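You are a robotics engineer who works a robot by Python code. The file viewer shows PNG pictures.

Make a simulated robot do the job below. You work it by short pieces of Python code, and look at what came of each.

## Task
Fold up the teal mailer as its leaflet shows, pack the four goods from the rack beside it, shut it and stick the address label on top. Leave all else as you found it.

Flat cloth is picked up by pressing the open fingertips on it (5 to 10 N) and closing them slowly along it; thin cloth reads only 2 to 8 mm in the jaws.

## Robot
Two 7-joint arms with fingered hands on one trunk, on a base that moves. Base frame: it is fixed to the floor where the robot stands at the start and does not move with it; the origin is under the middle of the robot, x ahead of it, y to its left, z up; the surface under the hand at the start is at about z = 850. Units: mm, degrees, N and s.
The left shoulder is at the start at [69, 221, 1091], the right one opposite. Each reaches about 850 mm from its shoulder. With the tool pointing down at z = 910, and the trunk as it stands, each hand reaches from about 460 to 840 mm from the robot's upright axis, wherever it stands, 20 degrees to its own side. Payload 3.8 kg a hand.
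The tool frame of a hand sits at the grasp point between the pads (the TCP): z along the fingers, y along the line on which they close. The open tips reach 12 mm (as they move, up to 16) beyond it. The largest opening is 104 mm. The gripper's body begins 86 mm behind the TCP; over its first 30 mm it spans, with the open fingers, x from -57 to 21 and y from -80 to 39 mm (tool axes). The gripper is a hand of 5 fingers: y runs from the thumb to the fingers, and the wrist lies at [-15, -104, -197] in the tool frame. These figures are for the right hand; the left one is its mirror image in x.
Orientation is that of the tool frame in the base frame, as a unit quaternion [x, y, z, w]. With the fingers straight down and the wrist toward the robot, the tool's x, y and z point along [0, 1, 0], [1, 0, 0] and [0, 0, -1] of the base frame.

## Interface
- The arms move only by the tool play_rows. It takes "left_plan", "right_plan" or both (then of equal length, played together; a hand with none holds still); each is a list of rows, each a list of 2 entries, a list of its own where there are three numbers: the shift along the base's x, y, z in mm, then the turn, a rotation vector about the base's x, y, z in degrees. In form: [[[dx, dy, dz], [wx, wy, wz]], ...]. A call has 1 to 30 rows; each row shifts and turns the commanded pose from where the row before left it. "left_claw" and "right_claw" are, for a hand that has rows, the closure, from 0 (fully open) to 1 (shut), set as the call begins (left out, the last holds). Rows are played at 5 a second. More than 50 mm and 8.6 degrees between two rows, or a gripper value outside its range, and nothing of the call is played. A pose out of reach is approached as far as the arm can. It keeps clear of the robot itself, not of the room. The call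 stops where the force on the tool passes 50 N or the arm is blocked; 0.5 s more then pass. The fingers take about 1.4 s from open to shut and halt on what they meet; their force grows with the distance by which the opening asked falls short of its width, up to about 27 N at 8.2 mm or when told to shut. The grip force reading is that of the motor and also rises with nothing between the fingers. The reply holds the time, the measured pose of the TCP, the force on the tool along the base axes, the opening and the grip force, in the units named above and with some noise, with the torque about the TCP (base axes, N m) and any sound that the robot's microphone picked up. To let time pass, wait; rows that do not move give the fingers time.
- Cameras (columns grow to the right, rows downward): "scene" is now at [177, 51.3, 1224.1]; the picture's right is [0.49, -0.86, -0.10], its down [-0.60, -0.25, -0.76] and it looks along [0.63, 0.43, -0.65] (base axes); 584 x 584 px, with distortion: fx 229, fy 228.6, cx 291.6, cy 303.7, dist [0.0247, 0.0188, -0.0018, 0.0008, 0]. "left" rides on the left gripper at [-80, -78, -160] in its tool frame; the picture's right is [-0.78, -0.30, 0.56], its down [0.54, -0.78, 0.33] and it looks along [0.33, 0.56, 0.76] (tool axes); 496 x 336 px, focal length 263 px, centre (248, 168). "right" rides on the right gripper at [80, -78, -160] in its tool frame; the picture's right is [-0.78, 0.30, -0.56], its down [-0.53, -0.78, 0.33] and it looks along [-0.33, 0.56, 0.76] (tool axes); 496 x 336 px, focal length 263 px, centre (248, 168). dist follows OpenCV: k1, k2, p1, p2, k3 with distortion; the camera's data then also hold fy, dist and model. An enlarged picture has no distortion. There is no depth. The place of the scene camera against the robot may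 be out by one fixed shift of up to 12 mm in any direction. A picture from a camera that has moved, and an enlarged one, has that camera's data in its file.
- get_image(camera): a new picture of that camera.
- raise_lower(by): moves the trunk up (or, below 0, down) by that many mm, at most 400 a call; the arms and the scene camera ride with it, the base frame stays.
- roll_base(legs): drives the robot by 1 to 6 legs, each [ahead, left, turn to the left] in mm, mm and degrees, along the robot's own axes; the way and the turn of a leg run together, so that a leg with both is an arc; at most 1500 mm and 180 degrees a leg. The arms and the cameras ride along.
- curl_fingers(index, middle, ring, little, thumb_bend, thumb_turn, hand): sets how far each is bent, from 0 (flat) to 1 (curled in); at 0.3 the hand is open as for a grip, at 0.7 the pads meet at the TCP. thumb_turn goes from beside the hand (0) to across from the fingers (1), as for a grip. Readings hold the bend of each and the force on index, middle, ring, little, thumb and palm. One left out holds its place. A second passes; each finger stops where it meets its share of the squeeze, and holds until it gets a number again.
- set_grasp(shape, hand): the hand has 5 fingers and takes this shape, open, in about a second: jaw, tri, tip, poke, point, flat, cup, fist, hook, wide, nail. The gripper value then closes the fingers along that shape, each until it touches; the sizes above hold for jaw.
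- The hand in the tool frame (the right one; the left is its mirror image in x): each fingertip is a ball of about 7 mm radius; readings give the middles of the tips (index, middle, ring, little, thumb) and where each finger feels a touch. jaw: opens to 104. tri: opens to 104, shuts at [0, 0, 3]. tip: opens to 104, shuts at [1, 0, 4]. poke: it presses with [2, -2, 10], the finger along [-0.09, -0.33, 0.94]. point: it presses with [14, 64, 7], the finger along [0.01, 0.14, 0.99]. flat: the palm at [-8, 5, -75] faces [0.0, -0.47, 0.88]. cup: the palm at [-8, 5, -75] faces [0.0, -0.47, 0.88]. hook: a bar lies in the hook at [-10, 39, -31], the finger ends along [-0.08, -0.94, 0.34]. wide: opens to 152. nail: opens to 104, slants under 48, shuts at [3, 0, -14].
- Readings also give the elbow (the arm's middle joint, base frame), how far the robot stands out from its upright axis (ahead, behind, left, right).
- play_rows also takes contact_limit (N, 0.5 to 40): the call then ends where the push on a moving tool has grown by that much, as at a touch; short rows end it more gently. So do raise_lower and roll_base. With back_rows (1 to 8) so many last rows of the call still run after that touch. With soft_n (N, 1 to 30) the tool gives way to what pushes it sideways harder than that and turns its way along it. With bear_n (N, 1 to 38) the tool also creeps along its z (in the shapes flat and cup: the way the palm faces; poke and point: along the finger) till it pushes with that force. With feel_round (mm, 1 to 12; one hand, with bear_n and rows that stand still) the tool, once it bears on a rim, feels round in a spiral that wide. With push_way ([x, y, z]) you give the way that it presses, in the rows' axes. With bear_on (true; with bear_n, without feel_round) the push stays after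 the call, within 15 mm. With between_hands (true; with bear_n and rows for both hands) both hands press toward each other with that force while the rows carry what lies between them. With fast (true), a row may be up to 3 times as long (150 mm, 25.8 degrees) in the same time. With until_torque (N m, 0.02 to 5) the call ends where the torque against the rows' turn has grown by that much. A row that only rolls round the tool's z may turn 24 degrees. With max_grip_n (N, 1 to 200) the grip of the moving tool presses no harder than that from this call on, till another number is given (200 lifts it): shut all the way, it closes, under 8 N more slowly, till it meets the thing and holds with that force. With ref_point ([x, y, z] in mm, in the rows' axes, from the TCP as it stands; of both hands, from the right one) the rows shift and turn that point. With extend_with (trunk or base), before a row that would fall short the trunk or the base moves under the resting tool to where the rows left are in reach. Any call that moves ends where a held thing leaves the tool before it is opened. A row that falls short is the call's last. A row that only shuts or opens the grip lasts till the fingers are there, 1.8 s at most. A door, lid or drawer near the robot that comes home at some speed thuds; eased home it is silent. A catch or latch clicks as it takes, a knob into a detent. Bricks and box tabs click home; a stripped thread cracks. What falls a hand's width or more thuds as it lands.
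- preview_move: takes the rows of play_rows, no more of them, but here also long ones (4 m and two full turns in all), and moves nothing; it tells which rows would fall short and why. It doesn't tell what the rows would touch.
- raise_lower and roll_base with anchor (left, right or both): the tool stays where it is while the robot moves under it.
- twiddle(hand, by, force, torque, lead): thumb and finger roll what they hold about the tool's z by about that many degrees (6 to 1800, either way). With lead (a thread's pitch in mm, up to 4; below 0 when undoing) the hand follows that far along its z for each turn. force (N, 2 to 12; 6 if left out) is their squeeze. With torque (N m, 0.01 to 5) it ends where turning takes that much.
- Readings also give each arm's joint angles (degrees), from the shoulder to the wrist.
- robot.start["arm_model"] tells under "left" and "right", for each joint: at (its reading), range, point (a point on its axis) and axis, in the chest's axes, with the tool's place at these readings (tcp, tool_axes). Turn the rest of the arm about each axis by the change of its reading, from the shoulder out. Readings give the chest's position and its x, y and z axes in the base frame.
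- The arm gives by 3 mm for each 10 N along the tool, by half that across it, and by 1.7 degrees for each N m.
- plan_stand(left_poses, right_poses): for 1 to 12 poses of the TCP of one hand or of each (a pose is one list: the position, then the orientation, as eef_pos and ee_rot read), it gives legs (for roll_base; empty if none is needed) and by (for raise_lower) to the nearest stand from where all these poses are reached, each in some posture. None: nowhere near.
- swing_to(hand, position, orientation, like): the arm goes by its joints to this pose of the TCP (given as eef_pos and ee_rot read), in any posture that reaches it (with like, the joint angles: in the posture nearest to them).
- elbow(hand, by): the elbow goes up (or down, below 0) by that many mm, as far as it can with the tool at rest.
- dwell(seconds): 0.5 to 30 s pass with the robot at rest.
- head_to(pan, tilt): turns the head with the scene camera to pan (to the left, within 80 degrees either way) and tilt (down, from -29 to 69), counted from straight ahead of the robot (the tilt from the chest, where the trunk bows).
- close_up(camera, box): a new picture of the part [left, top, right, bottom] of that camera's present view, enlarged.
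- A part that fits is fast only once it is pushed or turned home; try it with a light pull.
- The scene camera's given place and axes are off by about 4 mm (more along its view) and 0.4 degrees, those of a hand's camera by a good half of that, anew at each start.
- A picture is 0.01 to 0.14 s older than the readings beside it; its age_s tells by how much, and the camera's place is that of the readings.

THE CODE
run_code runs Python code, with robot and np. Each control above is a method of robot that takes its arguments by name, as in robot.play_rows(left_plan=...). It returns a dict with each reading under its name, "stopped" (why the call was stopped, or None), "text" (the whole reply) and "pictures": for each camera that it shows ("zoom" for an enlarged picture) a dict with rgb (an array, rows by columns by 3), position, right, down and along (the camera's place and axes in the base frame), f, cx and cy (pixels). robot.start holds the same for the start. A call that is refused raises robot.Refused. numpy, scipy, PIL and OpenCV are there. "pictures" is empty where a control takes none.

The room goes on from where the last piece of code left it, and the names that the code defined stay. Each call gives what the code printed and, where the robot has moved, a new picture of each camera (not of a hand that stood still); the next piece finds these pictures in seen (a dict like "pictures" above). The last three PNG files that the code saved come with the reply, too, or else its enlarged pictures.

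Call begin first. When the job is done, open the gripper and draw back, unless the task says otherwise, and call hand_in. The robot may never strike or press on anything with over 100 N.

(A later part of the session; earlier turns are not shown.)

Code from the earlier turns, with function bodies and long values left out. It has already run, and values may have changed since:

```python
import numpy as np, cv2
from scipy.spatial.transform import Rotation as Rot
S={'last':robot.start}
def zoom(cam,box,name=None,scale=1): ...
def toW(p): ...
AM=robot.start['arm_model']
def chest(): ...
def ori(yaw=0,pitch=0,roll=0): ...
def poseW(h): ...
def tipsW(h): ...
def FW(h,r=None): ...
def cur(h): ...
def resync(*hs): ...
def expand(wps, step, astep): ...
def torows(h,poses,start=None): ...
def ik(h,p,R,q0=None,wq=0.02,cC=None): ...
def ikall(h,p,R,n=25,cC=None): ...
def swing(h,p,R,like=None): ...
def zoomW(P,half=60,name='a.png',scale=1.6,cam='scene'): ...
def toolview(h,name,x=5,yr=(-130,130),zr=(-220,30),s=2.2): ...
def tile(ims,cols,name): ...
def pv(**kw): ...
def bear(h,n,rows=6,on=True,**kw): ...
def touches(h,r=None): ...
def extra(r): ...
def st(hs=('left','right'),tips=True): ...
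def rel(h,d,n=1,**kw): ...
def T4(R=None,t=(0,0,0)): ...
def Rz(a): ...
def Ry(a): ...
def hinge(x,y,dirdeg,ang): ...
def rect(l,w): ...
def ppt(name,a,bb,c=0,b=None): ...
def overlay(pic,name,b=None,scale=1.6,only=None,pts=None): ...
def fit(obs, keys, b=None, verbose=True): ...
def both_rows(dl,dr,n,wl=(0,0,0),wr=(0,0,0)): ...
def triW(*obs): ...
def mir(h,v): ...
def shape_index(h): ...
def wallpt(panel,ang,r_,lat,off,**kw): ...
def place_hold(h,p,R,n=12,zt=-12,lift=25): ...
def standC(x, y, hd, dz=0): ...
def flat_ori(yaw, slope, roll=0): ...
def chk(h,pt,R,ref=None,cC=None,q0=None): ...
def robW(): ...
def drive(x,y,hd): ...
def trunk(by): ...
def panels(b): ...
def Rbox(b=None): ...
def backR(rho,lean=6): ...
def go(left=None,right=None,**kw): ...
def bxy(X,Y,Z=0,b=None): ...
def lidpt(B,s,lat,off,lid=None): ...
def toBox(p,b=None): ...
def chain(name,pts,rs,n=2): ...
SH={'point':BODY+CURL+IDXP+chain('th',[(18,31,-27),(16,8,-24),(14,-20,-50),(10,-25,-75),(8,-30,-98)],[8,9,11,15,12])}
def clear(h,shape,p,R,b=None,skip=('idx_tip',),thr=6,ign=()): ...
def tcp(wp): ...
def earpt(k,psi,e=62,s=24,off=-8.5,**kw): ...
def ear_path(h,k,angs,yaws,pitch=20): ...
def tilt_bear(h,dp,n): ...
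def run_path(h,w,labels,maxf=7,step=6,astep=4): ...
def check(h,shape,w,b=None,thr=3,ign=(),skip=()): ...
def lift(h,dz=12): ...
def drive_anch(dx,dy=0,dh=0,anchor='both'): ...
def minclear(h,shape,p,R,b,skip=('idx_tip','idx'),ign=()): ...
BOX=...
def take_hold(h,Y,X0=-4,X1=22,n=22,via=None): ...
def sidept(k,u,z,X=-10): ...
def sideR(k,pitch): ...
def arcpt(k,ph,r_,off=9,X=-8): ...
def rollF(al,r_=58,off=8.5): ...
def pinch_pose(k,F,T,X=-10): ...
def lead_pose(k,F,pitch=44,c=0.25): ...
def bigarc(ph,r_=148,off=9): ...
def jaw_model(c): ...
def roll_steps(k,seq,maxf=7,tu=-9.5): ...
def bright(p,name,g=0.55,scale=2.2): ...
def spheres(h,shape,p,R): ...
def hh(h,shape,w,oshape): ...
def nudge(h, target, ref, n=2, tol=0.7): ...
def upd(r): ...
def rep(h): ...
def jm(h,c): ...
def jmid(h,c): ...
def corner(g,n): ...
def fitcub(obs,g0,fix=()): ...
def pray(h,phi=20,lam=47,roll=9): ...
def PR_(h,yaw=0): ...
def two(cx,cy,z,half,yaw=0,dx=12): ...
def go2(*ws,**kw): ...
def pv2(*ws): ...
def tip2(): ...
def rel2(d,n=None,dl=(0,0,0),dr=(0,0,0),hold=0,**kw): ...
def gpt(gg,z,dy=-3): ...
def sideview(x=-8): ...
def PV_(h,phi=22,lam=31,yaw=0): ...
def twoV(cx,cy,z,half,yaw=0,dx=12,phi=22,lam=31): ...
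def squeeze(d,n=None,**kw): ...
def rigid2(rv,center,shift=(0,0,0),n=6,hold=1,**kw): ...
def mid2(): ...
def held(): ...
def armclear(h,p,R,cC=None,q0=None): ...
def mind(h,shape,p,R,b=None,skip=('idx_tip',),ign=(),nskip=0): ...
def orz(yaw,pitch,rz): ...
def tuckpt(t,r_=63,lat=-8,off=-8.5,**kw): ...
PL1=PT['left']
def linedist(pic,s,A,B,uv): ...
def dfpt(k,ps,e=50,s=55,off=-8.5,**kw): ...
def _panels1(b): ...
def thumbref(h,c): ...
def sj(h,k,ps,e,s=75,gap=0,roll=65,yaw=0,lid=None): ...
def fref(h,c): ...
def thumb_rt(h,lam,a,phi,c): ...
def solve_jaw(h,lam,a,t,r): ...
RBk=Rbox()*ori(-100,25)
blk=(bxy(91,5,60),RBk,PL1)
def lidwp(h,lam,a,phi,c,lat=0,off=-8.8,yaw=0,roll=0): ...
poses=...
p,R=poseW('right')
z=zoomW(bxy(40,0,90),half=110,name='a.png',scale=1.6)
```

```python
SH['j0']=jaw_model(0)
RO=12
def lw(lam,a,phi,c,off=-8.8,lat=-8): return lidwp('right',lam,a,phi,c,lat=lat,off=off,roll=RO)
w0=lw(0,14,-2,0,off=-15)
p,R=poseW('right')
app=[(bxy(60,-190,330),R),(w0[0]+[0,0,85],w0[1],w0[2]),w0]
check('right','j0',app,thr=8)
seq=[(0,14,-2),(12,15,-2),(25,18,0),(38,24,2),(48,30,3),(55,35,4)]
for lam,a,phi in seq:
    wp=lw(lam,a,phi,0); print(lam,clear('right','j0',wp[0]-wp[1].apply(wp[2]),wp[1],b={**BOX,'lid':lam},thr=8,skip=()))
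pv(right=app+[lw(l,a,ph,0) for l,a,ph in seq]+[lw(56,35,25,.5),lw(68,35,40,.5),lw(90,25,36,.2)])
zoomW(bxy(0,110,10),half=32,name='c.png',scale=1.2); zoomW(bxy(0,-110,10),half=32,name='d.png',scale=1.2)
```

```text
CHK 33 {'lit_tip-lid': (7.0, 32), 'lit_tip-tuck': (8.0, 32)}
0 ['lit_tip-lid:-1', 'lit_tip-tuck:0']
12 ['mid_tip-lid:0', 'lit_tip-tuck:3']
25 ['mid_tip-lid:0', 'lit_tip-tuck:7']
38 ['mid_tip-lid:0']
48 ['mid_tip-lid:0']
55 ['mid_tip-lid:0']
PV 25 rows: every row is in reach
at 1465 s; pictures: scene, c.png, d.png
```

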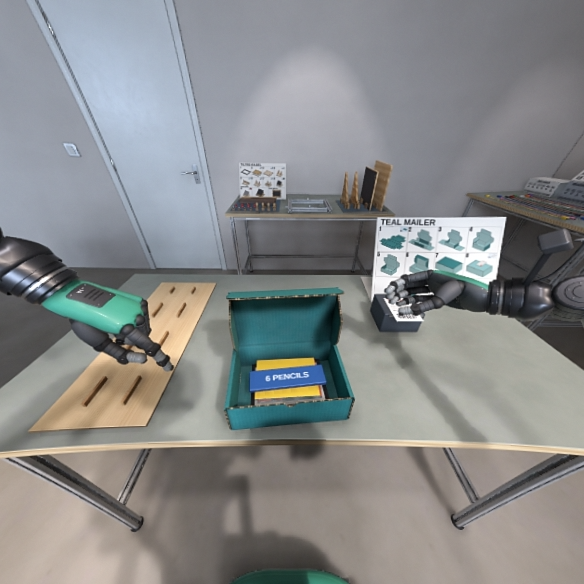

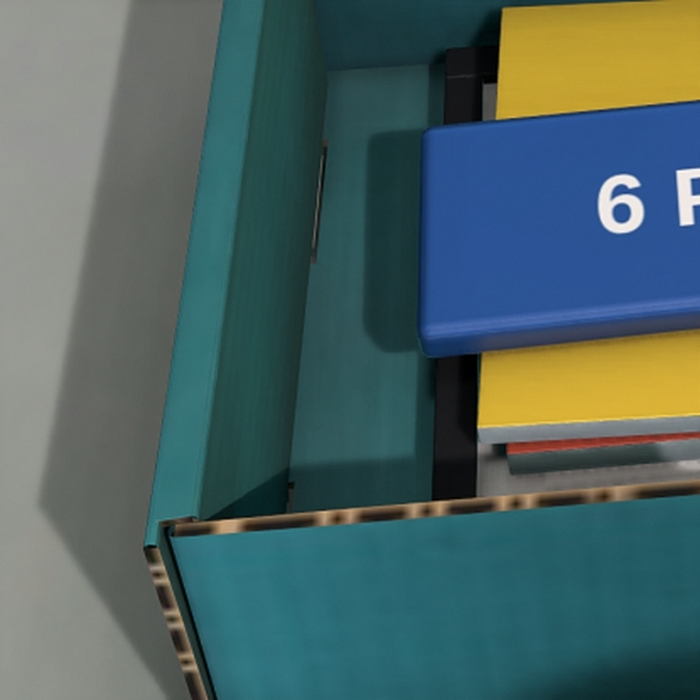

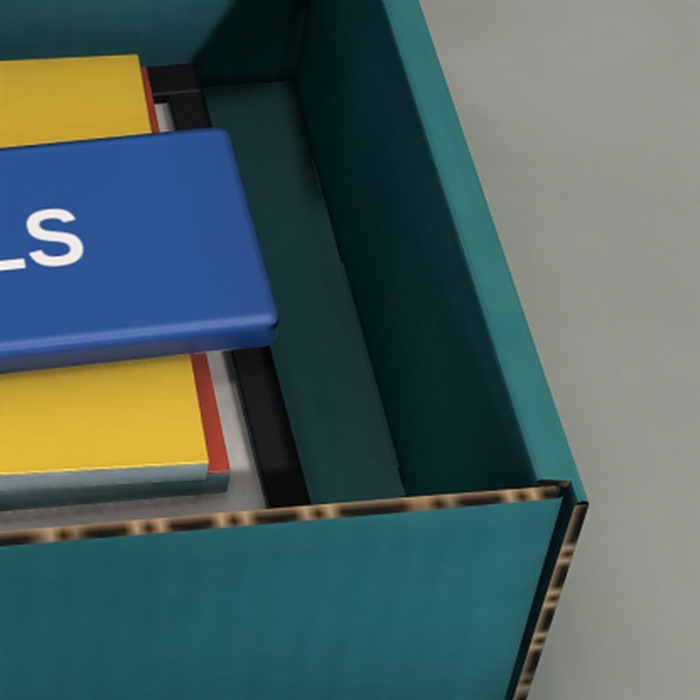

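```python
w0=lw(0,19,-2,0,off=-16)
app=[(bxy(60,-190,330),R),(w0[0]+[0,0,85],w0[1],w0[2])]
go(right=app,right_claw=0,step=25)
r=go(right=w0,step=10,contact_limit=3); rep('right')
seq=[(0,19,-2),(10,19,-2),(20,20,0),(30,22,1),(40,26,2)]
run_path('right',[lw(l,a,ph,0) for l,a,ph in seq],[str(s) for s in seq],maxf=7,step=7)
st('right',tips=False)
z=zoomW(bxy(0,0,100),half=110,name='a.png',scale=1.6); overlay(z,'b.png',b={**BOX,'lid':40},scale=1.6)
```

```text
[0.7 0.  0.2] w 99.1 [0.0, 0.0, 0.0, 0.0, 0.1, 0.0] {} | [ 0.5 -0.6 -0.6]
(0, 19, -2) [-0.6 -0.3  0.7] [0.0, 0.1, 0.0, 0.0, 0.0, 0.0] {} | [-0.7 -0.4  0.4]
(10, 19, -2) [1.1 0.6 1. ] [0.8, 0.0, 0.0, 0.1, 0.0, 0.1] {'idx': [53.0, 7.0, 241.0]} | [-0.1 -0.9  0.7]
(20, 20, 0) [ 1.1  0.2 -0.8] [0.8, 0.5, 0.0, 0.0, 0.1, 0.1] {'idx': [30.0, 7.0, 236.0], 'mid': [35.0, -7.0, 215.0]} | [-0.6 -0.2  0.6]
(30, 22, 1) [2.1 0.2 0.4] [2.1, 0.0, 0.1, 0.0, 0.0, 0.0] {'idx': [10.0, 9.0, 208.0]} | [ 0.1 -0.2 -0.2]
(40, 26, 2) [ 0.7 -0.3  1.3] [1.7, 0.1, 0.1, 0.0, 0.0, 0.1] {'idx': [-12.0, 9.0, 190.0]} | [ 0.5 -0.5  0. ]
t 1477.6 
  right p [-127.8   15.8  194.7] ypr [ 5.1  1.9 12.4] F [ 0.7 -0.3  1.3] w 94.7 ff [1.7, 0.1, 0.1, 0.0, 0.0, 0.1] q [65, 34, -63, 132, 40, -95, 79]
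at 1478 s; pictures: scene, right, a.png, b.png
```

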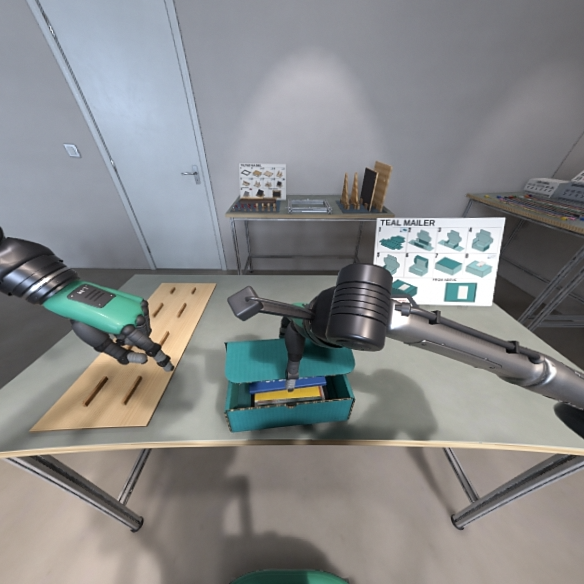

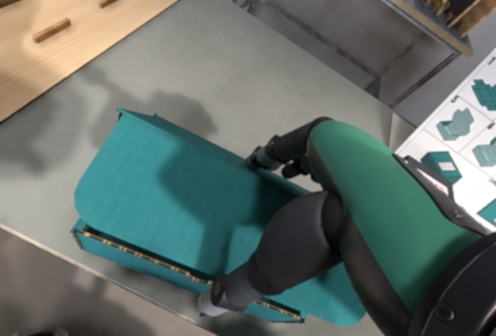

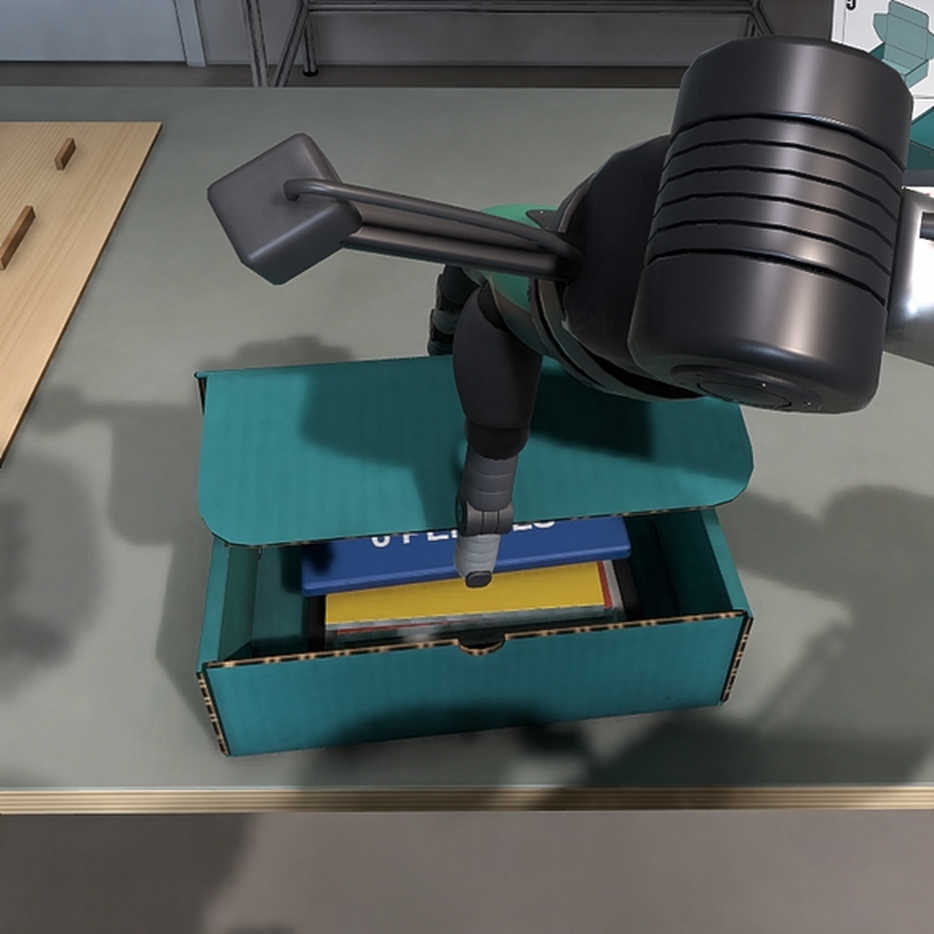

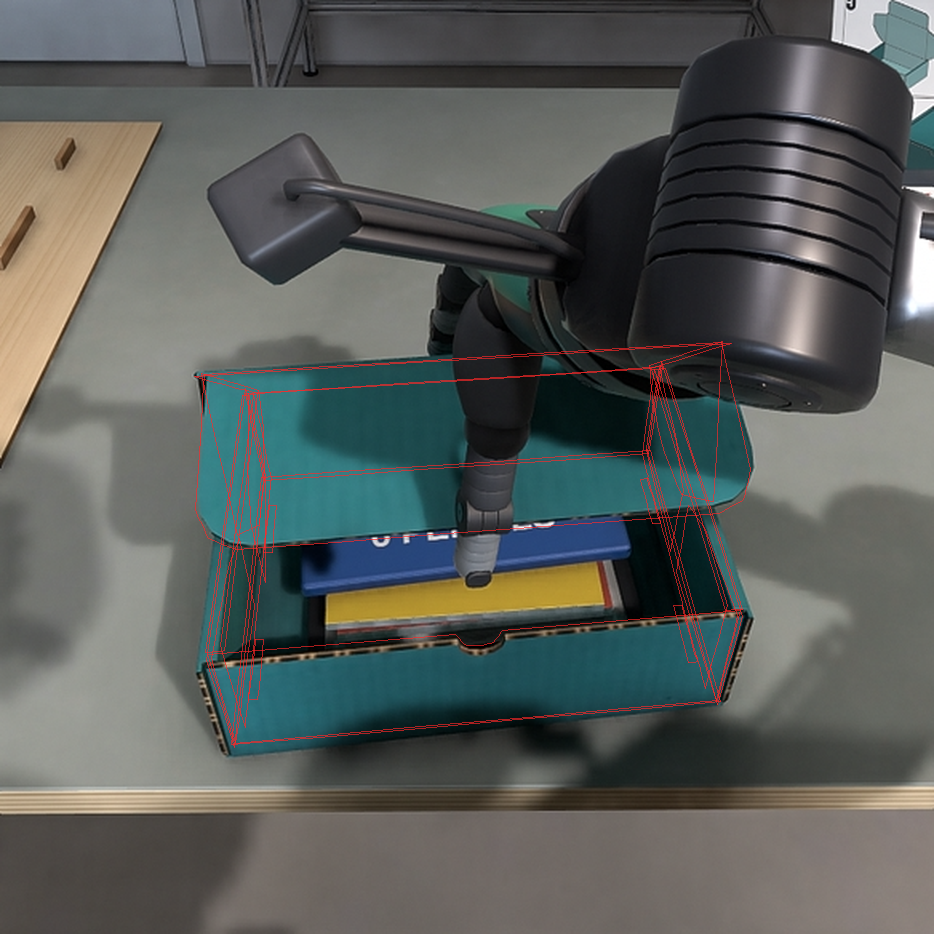

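```python
obs=[(z,1.6,[('F',0,-124,0,232,754),('F',0,124,0,719,706),('F',80.5,-124,1.5,204,665),('F',80.5,124,1.5,745,613),('F',69,0,1.5,481,651),('lid',160.5,117,0,197,374),('tuck',77,94,0,240,546),('tuck',77,-94,0,716,506)])]
b=fit(obs,['x','y','th','lid','tuck'],{**BOX,'lid':40}); BOX.update(b)
seq=[(47,30,3),(54,35,4)]
run_path('right',[lw(l,a,ph,0) for l,a,ph in seq],[str(s) for s in seq],maxf=7,step=7)
BOX['lid']=54
RBk=Rbox()*ori(-101,22)
wb=[(bxy(40,215,170),RBk,PL1),(bxy(118,150,125),RBk,PL1),(bxy(118,5,100),RBk,PL1),(bxy(103,5,60),RBk,PL1)]
c=check('left','point',wb,thr=8); ok=pv(left=wb)
print(chk('left',*wb[-1]))
```

```text
{'x': -72.7, 'y': 18.3, 'th': 5.7, 'lid': 38.4, 'tuck': 69.3} res px [ 2.  1.  1. -0.  4. -2. -3. -0. -0.  0. -5. -4. -2.  2.  3.  1.]
(47, 30, 3) [0.9 0.9 2.4] [1.9, 0.1, 0.1, 0.0, 0.0, 0.0] {'idx': [-21.0, 9.0, 177.0]} | [ 0.4 -0.1 -0.3]
(54, 35, 4) [ 1.5 -0.6  2.2] [2.0, 0.0, 0.1, 0.0, 0.0, 0.0] {'idx': [-30.0, 10.0, 160.0]} | [-0.1 -0.2  0.9]
CHK 37 {}
PV 11 rows: every row is in reach
[58, 14, -32, 38, 93, -86, -92] e=0 elbow [-246.  286.  225.] wrist [ 79. 259. 180.]
at 1482 s; pictures: scene, right
```

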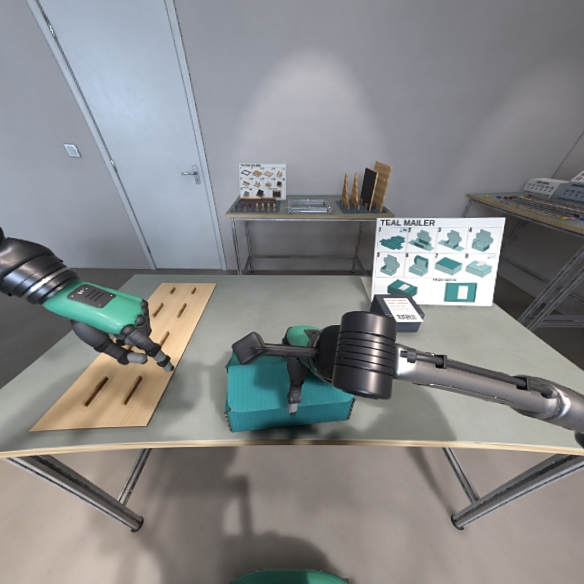

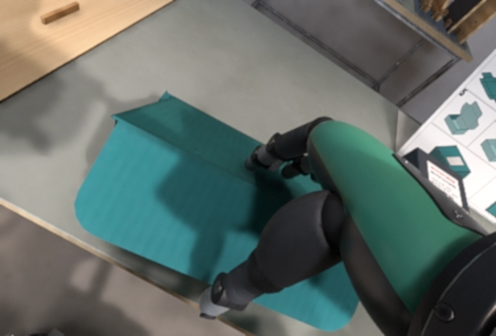

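```python
pl=robot.get_image(camera='left')['pictures']['left']; overlay(pl,'c.png',scale=2,only=['lid','tuck','DL','F','L'])
go(left=wb,step=20); rep('left')
r=go(left=(bxy(89,5,60),RBk,PL1),step=2,contact_limit=1.2); rep('left')
print(toBox(tipsW('left')[0])); st(tips=False)
```

```text
[-0.  -0.2  0.1] w 0.1 [0.0, 0.0, 0.1, 0.0, 0.0, 0.0] {} | [1.5 0.2 0.3]
[-0.8  0.8 -0.1] w 0.1 [0.0, 0.0, 0.1, 0.0, 0.1, 0.0] {} | [ 0.9 -0.1 -0.4]
[89.   7.3 58.8]
t 1489.2 
  left p [35.  90.1 36.4] ypr [-95.5  22.2   0.2] F [-0.8  0.8 -0.1] w 0.1 ff [0.0, 0.0, 0.1, 0.0, 0.1, 0.0] q [67, 27, -71, 47, -51, 73, 87]
  right p [-146.7   14.2  165.2] ypr [ 6.1  3.6 12.2] F [ 0.9 -0.1 -0.4] w 100.8 ff [0.9, 0.1, 0.0, 0.0, 0.0, 0.0] q [61, 37, -67, 137, 34, -92, 81]
at 1489 s; pictures: scene, left, c.png
```

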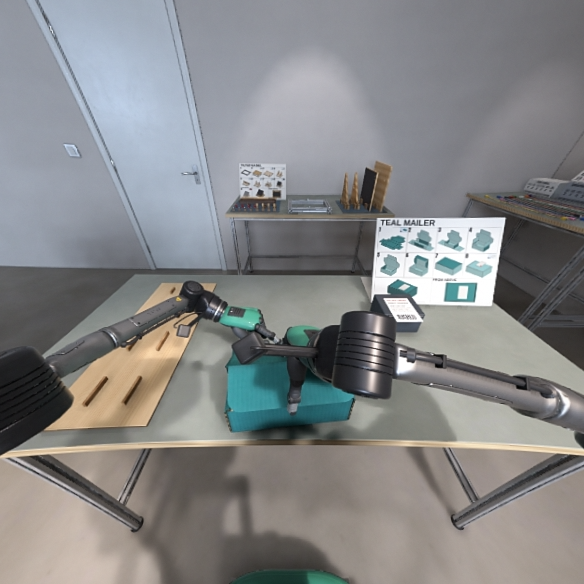

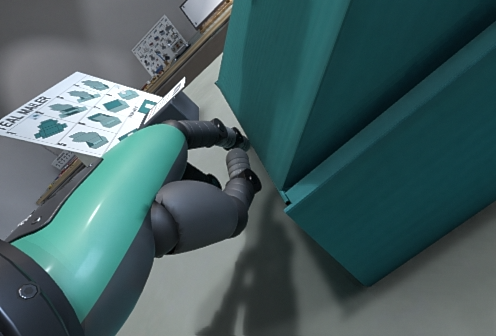

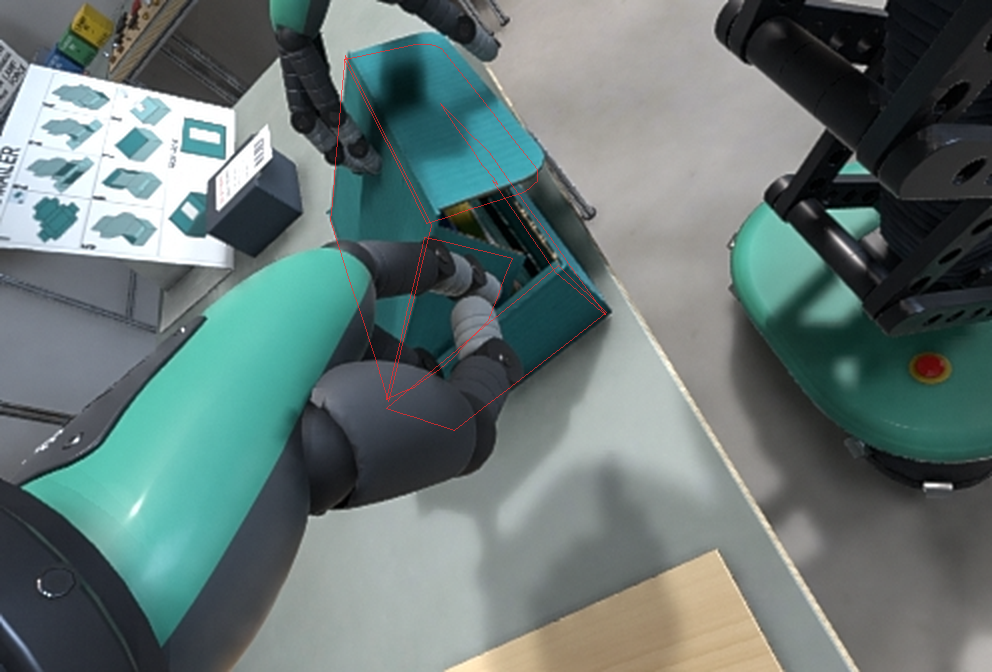

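```python
for i in range(5):
    r=go(left=(bxy(89-1.5*(i+1),5,60),RBk,PL1),step=2,hold=1); print(toBox(tipsW('left')[0]).round(1),r['left_finger forces'])
    if sum(r['left_finger forces'])>0.6: break
z=zoomW(bxy(-40,0,80),half=85,name='a.png',scale=1.6); overlay(z,'b.png',scale=1.6,only=['F','lid','tuck'])
pr=robot.get_image(camera='right')['pictures']['right']; overlay(pr,'c.png',scale=2,only=['F','lid','tuck'])
print([toBox(t).round(1).tolist() for t in tipsW('right')])
```

```text
[86.7  5.2 59.4] [0.0, 0.0, 0.0, 0.0, 0.0, 0.0]
[84.8  4.8 57.9] [0.2, 0.0, 0.1, 0.0, 0.0, 0.1]
[83.9  5.2 59.2] [0.7, 0.0, 0.1, 0.1, 0.0, 0.1]
[[-23.3, 10.4, 164.4], [-15.3, -5.9, 163.0], [-15.1, -23.3, 161.4], [-17.7, -42.0, 178.9], [-132.6, 4.4, 159.6]]
at 1491 s; pictures: scene, left, a.png, b.png, c.png
```

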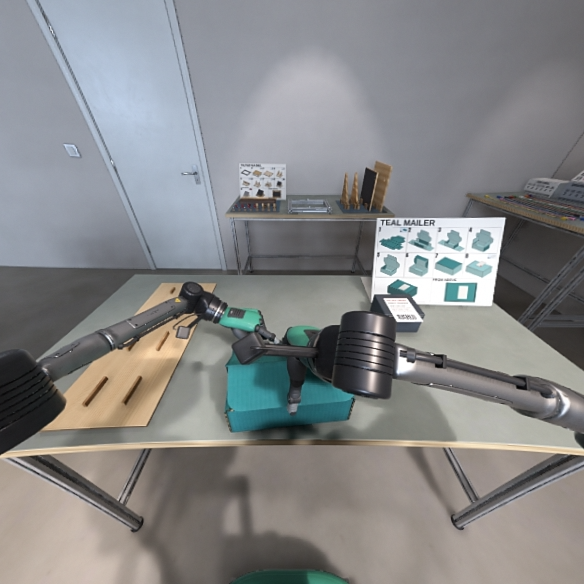

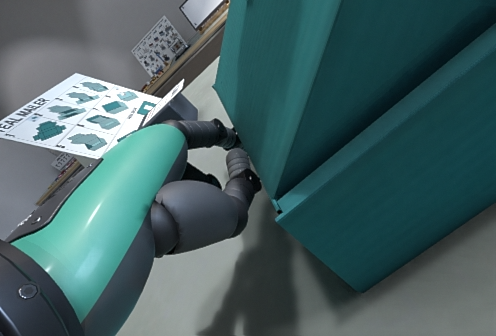

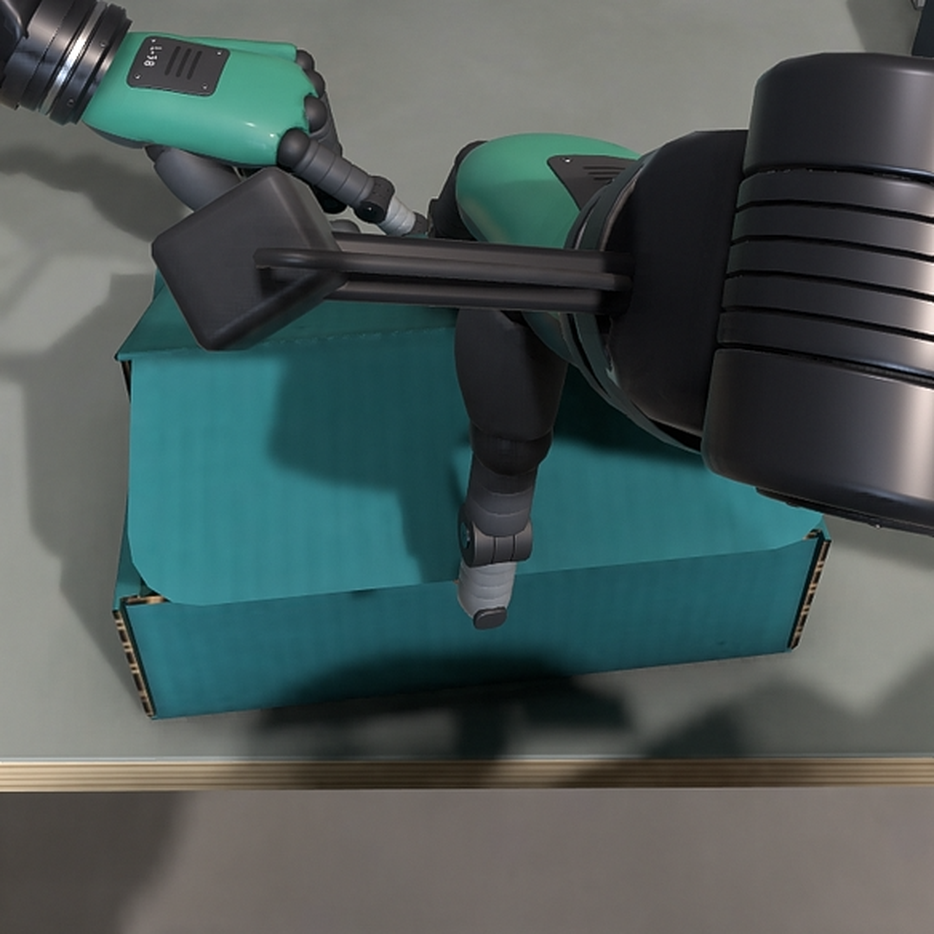

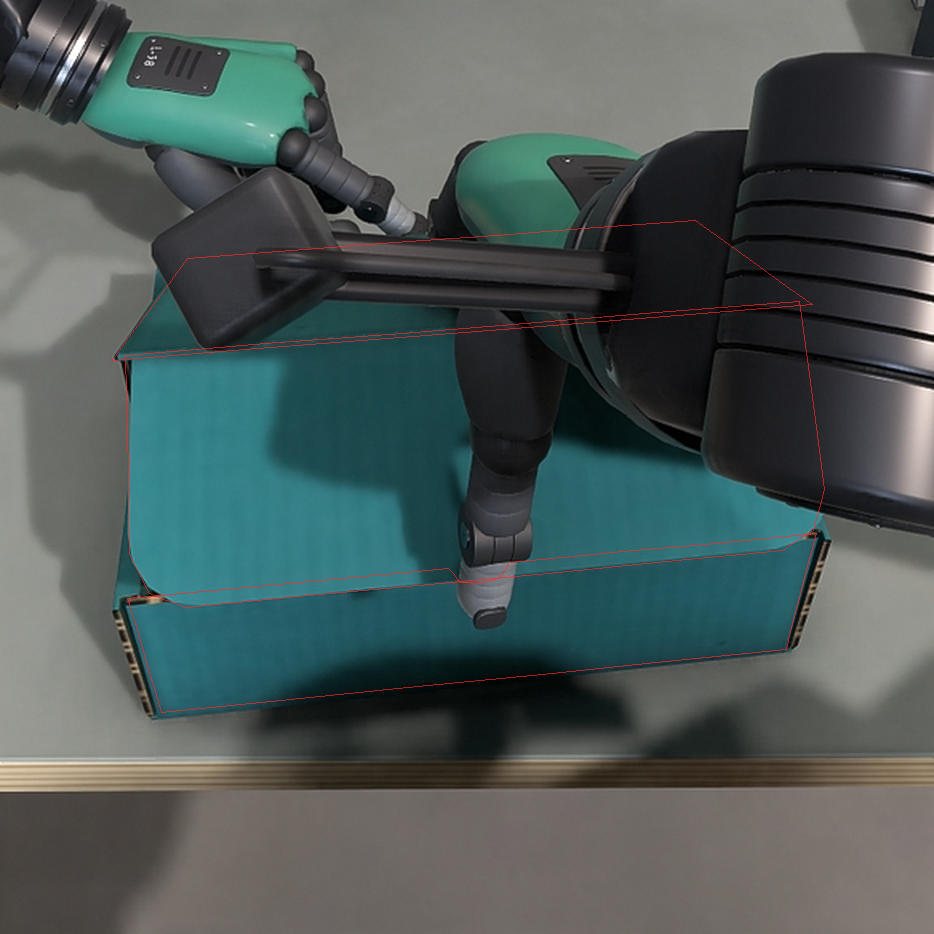

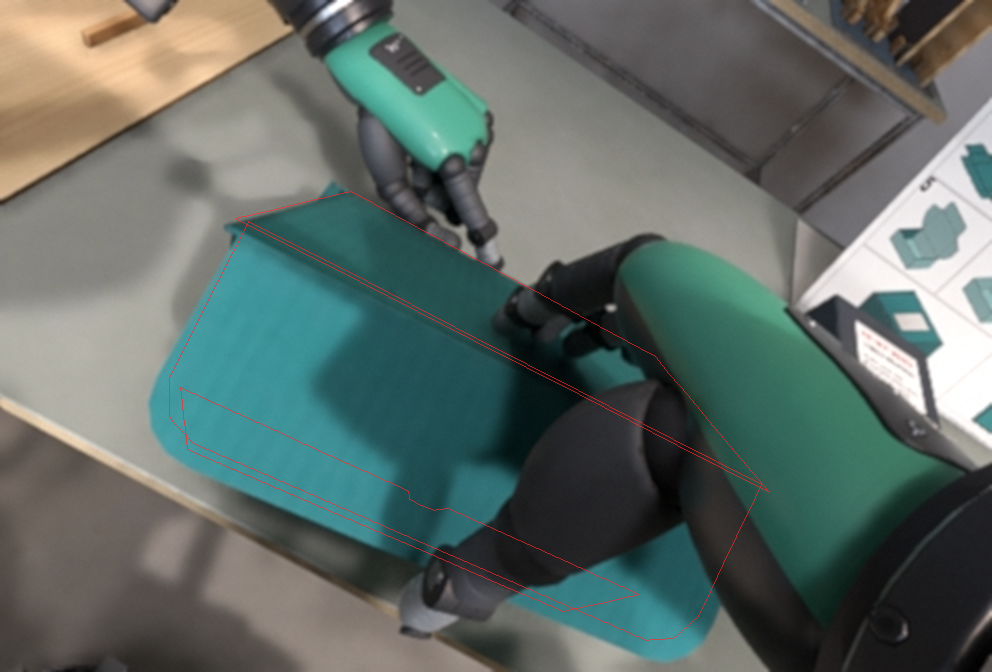

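```python
pl=robot.get_image(camera='left')['pictures']['left']
obs=[(pr,2,[('lid',160.5,117,0,226,225),('tuck',60,111,0,150,402),('tuck',77,94,0,178,462),('tuck',77,-94,0,657,660)]),
     (pl,1,[('base',82,125,0,361,293),('lid',0,117,-1,276,201),('lid',0,-117,-1,214,87)])]
b=fit(obs,['x','y','th','lid','tuck'])
overlay(pr,'c.png',b=b,scale=2,only=['F','lid','tuck','L']); overlay(pl,'d.png',b=b,scale=2,only=['B','lid','DL','L','base'])
print(toBox(tipsW('left')[0],b),[toBox(t,b).round(1).tolist() for t in tipsW('right')])
```

```text
{'x': -76.8, 'y': 18.7, 'th': 6.7, 'lid': 54.2, 'tuck': 64.7} res px [-0.  2.  2. -6. -1.  4. -1. -0.  3. -5. -1.  3. -0.  3.]
[88.   2.8 59.2] [[-19.0, 9.9, 164.4], [-11.3, -6.5, 163.0], [-11.4, -24.0, 161.4], [-14.3, -42.6, 178.9], [-128.4, 5.9, 159.6]]
at 1491 s; pictures: c.png, d.png
```

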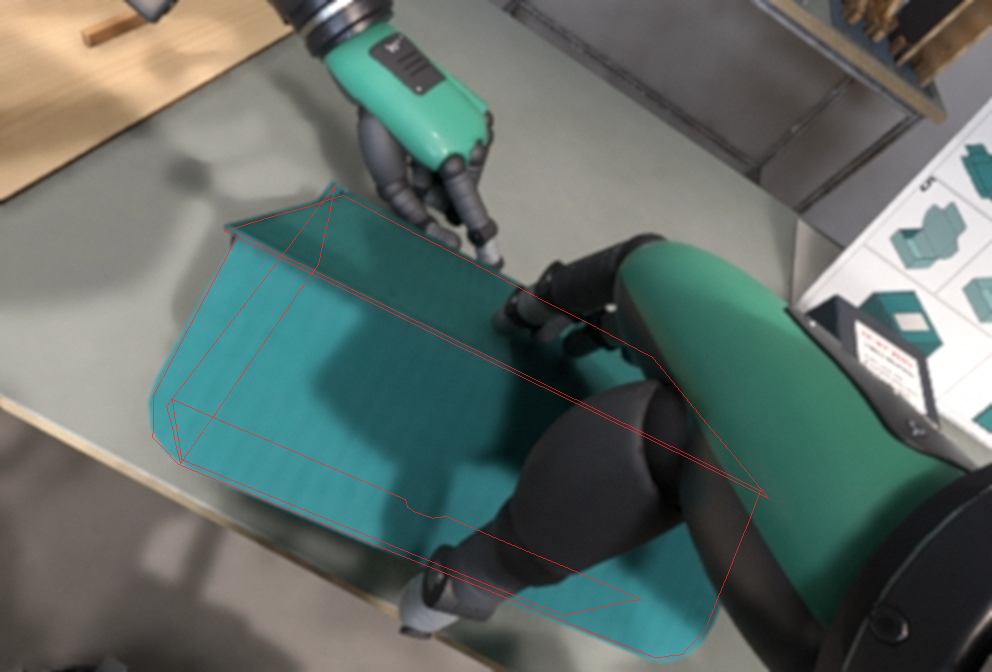

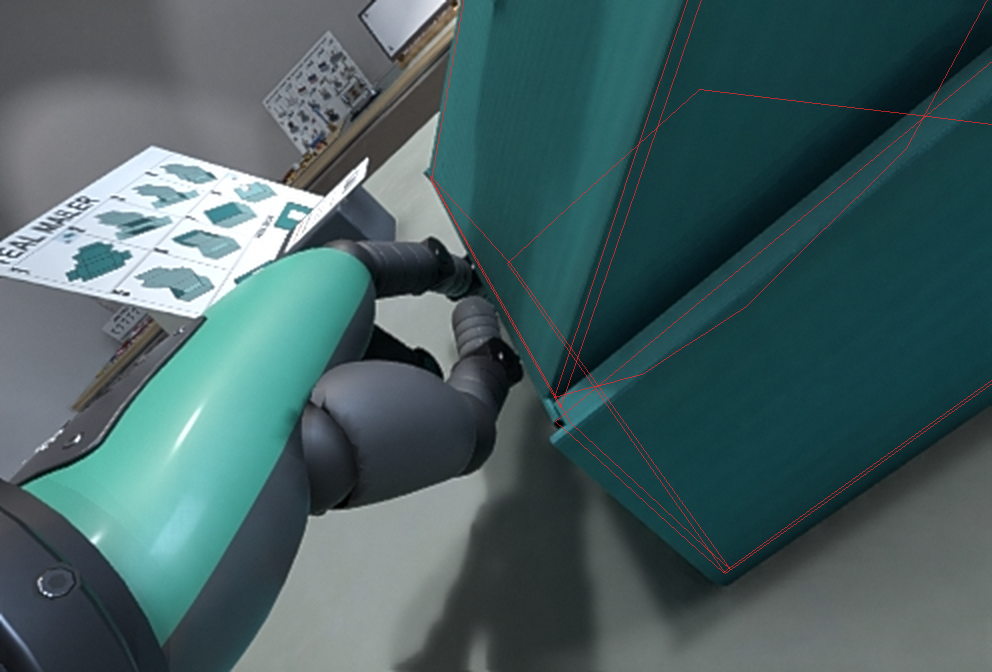

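```python
BOX.update(b)
def jstate(h='right'):
    T=[toBox(t) for t in tipsW(h)]; Hh=toBox(ppt('lid',0,0,0)); lams=[]
    for t in T[:3]:
        d=t-Hh; L=np.hypot(d[0],d[2]); lams.append(np.degrees(np.arctan2(-d[0],d[2]))+np.degrees(np.arcsin(8.3/L)))
    lam=max(lams); i=int(np.argmax(lams)); a=160.5-np.hypot(*(T[i]-Hh)[[0,2]])
    H=toBox(ppt('lid',160.5,0,0,{**BOX,'lid':lam})); d=T[4]-H; L=np.hypot(d[0],d[2])
    t=np.degrees(np.arctan2(-d[0],d[2]))%360+np.degrees(np.arcsin(8.8/L))-lam
    tip=toBox(ppt('tuck',77,0,0,{**BOX,'lid':lam,'tuck':t}))
    r=S['last']
    print('lam %.1f a %.0f t %.1f r %.0f thumb %s tip %s'%(lam,a,t,np.sqrt(L*L-77),T[4].round(),tip.round()),'F',FW(h),r[h+'_finger forces'],'| L',FW('left'),r['left_finger forces'][0],'q',np.round(r[h+'_joint angles']).astype(int).tolist())
    return lam,t
def thumb_rt(h,lam,a,phi,c):
    P,R,ref=lw(lam,a,phi,c); T=P+R.apply(thumbref(h,c)-ref)
    H=toBox(ppt('lid',160.5,0,0,{**BOX,'lid':lam})); Tb=toBox(T); d=Tb-H
    ang=np.degrees(np.arctan2(-d[0],d[2]))%360; L=np.hypot(d[0],d[2])
    return ang+np.degrees(np.arcsin(8.8/L))-lam, np.sqrt(L*L-77), Tb
jstate()
for lam,a,t,rr in [(55,38,62,54),(55,38,76,53),(56,38,88,52),(56,38,98,51),(57,38,106,50)]:
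    phi,c=solve_jaw('right',lam,a,t,rr); print('cmd',lam,t,round(phi,1),round(c,2))
    r=go(right=lw(lam,a,phi,c),right_claw=float(c),step=4,astep=2.5,hold=2); jstate()
    if sum(r['right_finger forces'])>16 or r['stopped']: break
z=zoomW(bxy(-40,0,80),half=85,name='a.png',scale=1.6)
```

```text
lam 54.4 a 30 t 52.9 r 81 thumb [-128.    6.  160.] tip [-122.    0.  152.] F [ 1.2 -1.   1.1] [0.8, 0.1, 0.0, 0.1, 0.0, 0.0] | L [1.1 0.7 0.5] 0.7 q [61, 37, -67, 137, 34, -92, 81]
cmd 55 62 4.1 0.3
lam 54.7 a 35 t 65.8 r 52 thumb [-98.   3. 156.] tip [-115.   -0.  136.] F [0.5 0.  1.1] [0.4, 0.5, 0.0, 0.1, 0.8, 0.0] | L [ 0.8  0.2 -0.3] 0.7 q [61, 38, -67, 134, 34, -90, 80]
cmd 55 76 12.3 0.35
lam 56.1 a 36 t 77.3 r 48 thumb [-92.   3. 145.] tip [-107.    0.  119.] F [0.6 0.3 0.3] [0.4, 0.9, 0.0, 0.0, 1.5, 0.0] | L [ 0.6  0.2 -0.3] 0.7 q [59, 40, -71, 138, 21, -86, 82]
cmd 56 88 20.3 0.4
lam 56.8 a 35 t 86.1 r 51 thumb [-90.   5. 134.] tip [-99.  -0. 108.] F [-1.9 -0.   1.8] [0.1, 0.0, 0.0, 0.0, 2.6, 0.1] | L [0.9 0.2 0.7] 1.0 q [56, 41, -76, 140, 8, -84, 84]
cmd 56 98 26.2 0.45
lam 56.7 a 34 t 95.6 r 48 thumb [-82.   4. 131.] tip [-88.  -0. 102.] F [-2.4 -0.4  2.7] [0.0, 0.0, 0.3, 0.0, 2.7, 0.0] | L [ 0.7  0.5 -0.4] 1.4 q [55, 42, -80, 140, -2, -81, 86]
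cmd 57 106 31.7 0.49
   > stopped in row 5 (right hand): the held thing left the tool; the commanded pose is now the measured one
lam 56.8 a 37 t 107.1 r 51 thumb [-75.   5. 124.] tip [-74.  -0.  96.] F [-3.2 -0.2  2.1] [0.0, 0.0, 0.0, 0.0, 3.2, 0.1] | L [ 1.4 -0.9 -0.1] 1.2 q [53, 43, -83, 140, -13, -80, 88]
at 1500 s; pictures: scene, right, left, a.png
```

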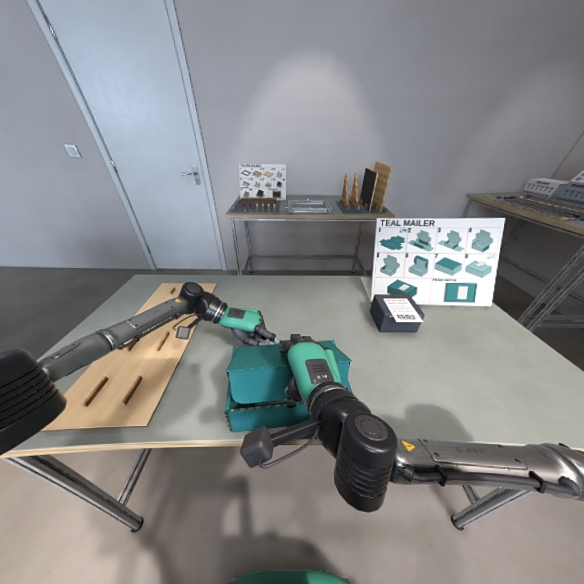

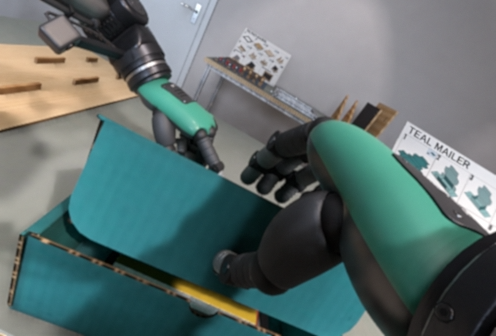

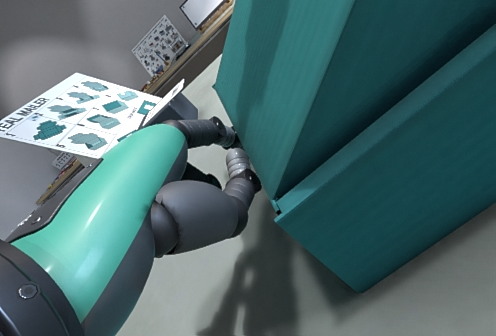

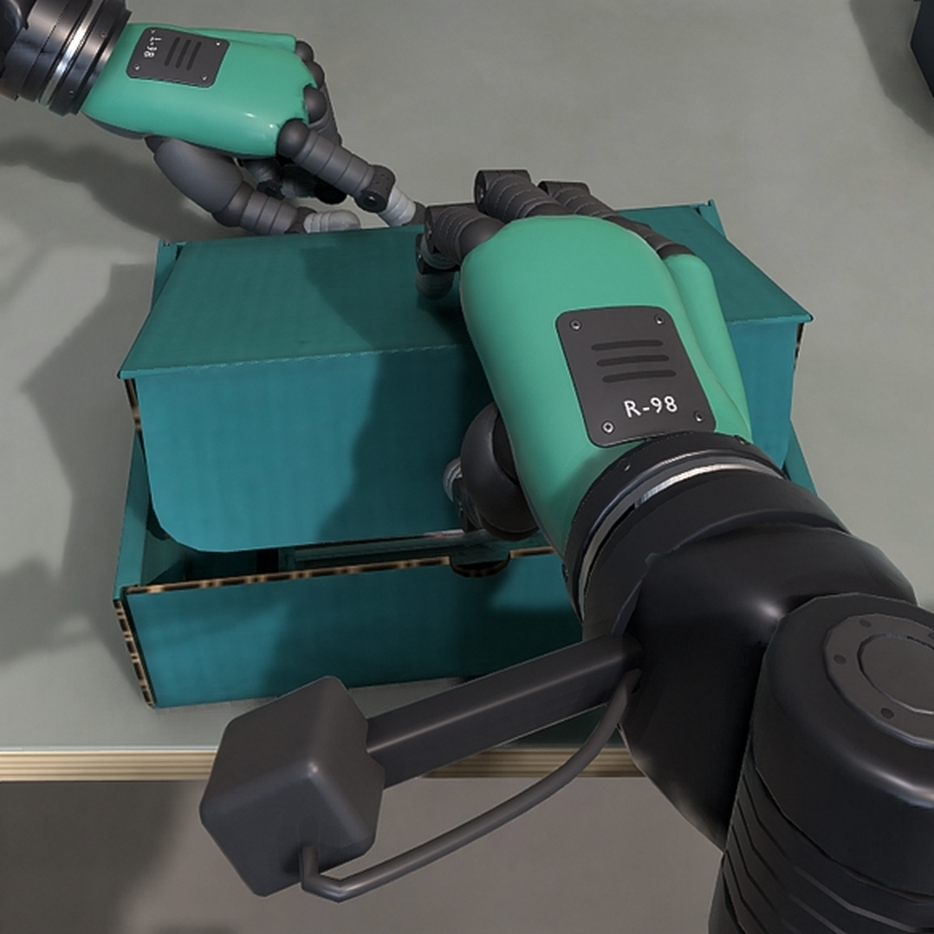

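```python
pr=zoom('right',[0,90,330,314],'c.png',2)
overlay(pr,'d.png',b={**BOX,'lid':57,'tuck':107},scale=2,only=['F','lid','tuck'])
obs=[(z,1.6,[('F',0,-124,0,158,707),('F',80.5,-124,0,128,591),('F',69,0,0,480,574),('lid',160.5,117,0,119,374),('lid',160.5,-117,0,811,318),('tuck',77,94,-1.5,200,551)])]
b=fit(obs,['x','y','th','lid','tuck'],{**BOX,'lid':57,'tuck':107}); print(toBox(ppt('tuck',77,0,0,b),b))
ws=[]
for lam,a,t,rr in [(60,38,108,49),(64,38,108,48),(68,38,107,46)]:
    phi,c=solve_jaw('right',lam,a,t,rr); print(phi,c); ws.append(lw(lam,a,phi,c))
pv(right=ws+[lw(75,34,40,.3),lw(90,25,40,.2)]); print(toW(S['last']['right_elbow']) if 'right_elbow' in S['last'] else list(S['last']))
```

```text
{'x': -72.5, 'y': 18.7, 'th': 5.6, 'lid': 57.4, 'tuck': 107.0} res px [ 2. -2. -2. -0. -2.  2. -6. -1. -0. -0.  9.  1.]
[-74.   -0.   94.3]
35.43642010104271 0.5111613017286295
38.8412915019055 0.5177863712005043
41.00085965996734 0.5260421469250981
PV 5 rows: every row is in reach
[-318.2 -386.7  220.1]
at 1500 s; pictures: scene, c.png, d.png
```

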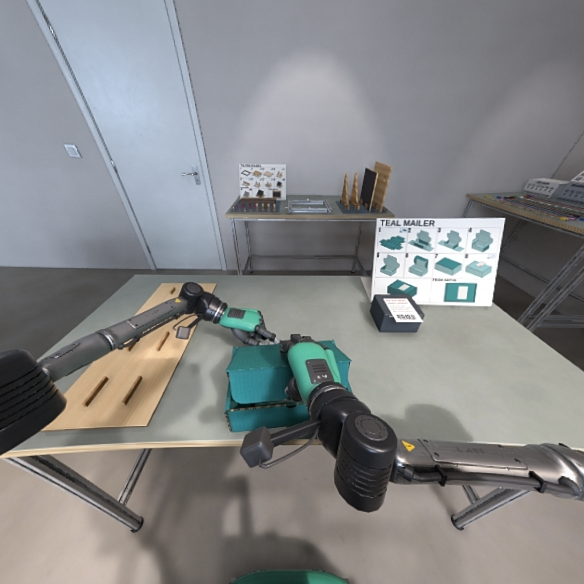

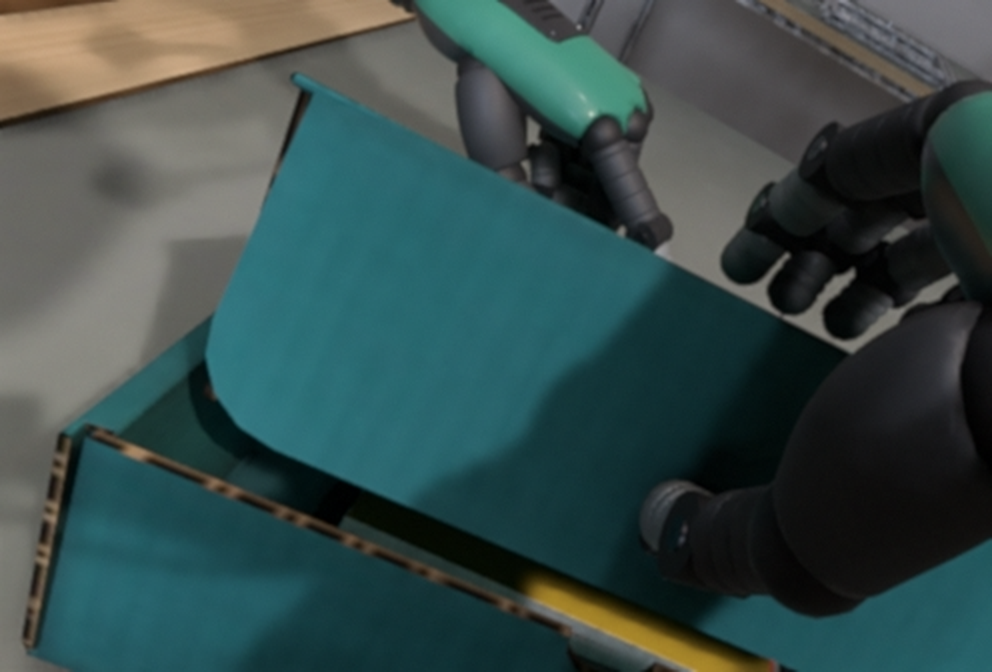

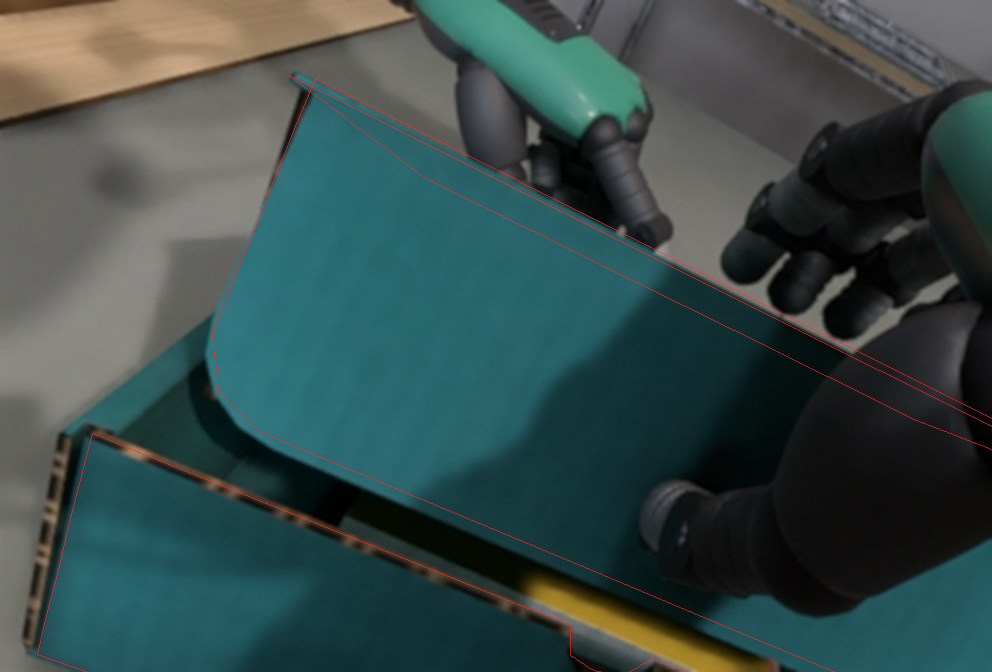

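```python
from scipy.optimize import brentq
C=0.49
for lam,t in [(59,108.5),(61,108.5),(63,108.5),(65,108),(67.5,107)]:
    phi=brentq(lambda ph:thumb_rt('right',lam,39,ph,C)[0]-t,10,70)
    r=go(right=lw(lam,39,phi,C),step=2.5,astep=2,hold=1); jstate()
    if sum(r['right_finger forces'][:4])>5 or r['stopped']: break
zoom('right',[0,90,330,314],'c.png',2)
z=zoomW(bxy(-40,0,80),half=85,name='a.png',scale=1.6)
```

```text
lam 59.4 a 37 t 109.0 r 51 thumb [-75.   5. 115.] tip [-72.   0.  88.] F [-3.3  0.3  1.7] [0.0, 0.0, 0.0, 0.1, 3.4, 0.0] | L [ 2.3  0.5 -0.3] 1.4 q [51, 43, -86, 139, -22, -78, 90]
lam 60.4 a 38 t 110.1 r 55 thumb [-75.   3. 108.] tip [-70.  -0.  85.] F [-2.9 -0.1  1.2] [0.1, 0.0, 0.1, 0.1, 3.1, 0.0] | L [ 1.7 -0.4 -0.4] 1.2 q [50, 43, -87, 138, -26, -78, 91]
lam 62.7 a 39 t 110.0 r 52 thumb [-76.   3. 105.] tip [-70.  -0.  79.] F [-2.6 -1.   0.6] [0.0, 0.0, 0.0, 0.0, 2.6, 0.1] | L [ 0.4 -0.6  0.1] 1.1 q [48, 44, -88, 138, -30, -76, 93]
lam 64.5 a 38 t 108.9 r 53 thumb [-78.   3.  99.] tip [-72.   0.  75.] F [-2.6  1.   1.3] [0.1, 0.0, 0.1, 0.1, 2.9, 0.1] | L [ 1.3  0.1 -0.4] 1.7 q [47, 44, -89, 137, -34, -76, 94]
lam 67.1 a 37 t 107.4 r 52 thumb [-80.   5.  94.] tip [-73.  -0.  68.] F [-2.2  0.3  1.4] [0.0, 0.1, 0.0, 0.0, 2.3, 0.1] | L [ 0.7  0.2 -0.2] 1.1 q [46, 44, -90, 136, -38, -76, 95]
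at 1506 s; pictures: scene, right, c.png, a.png
```

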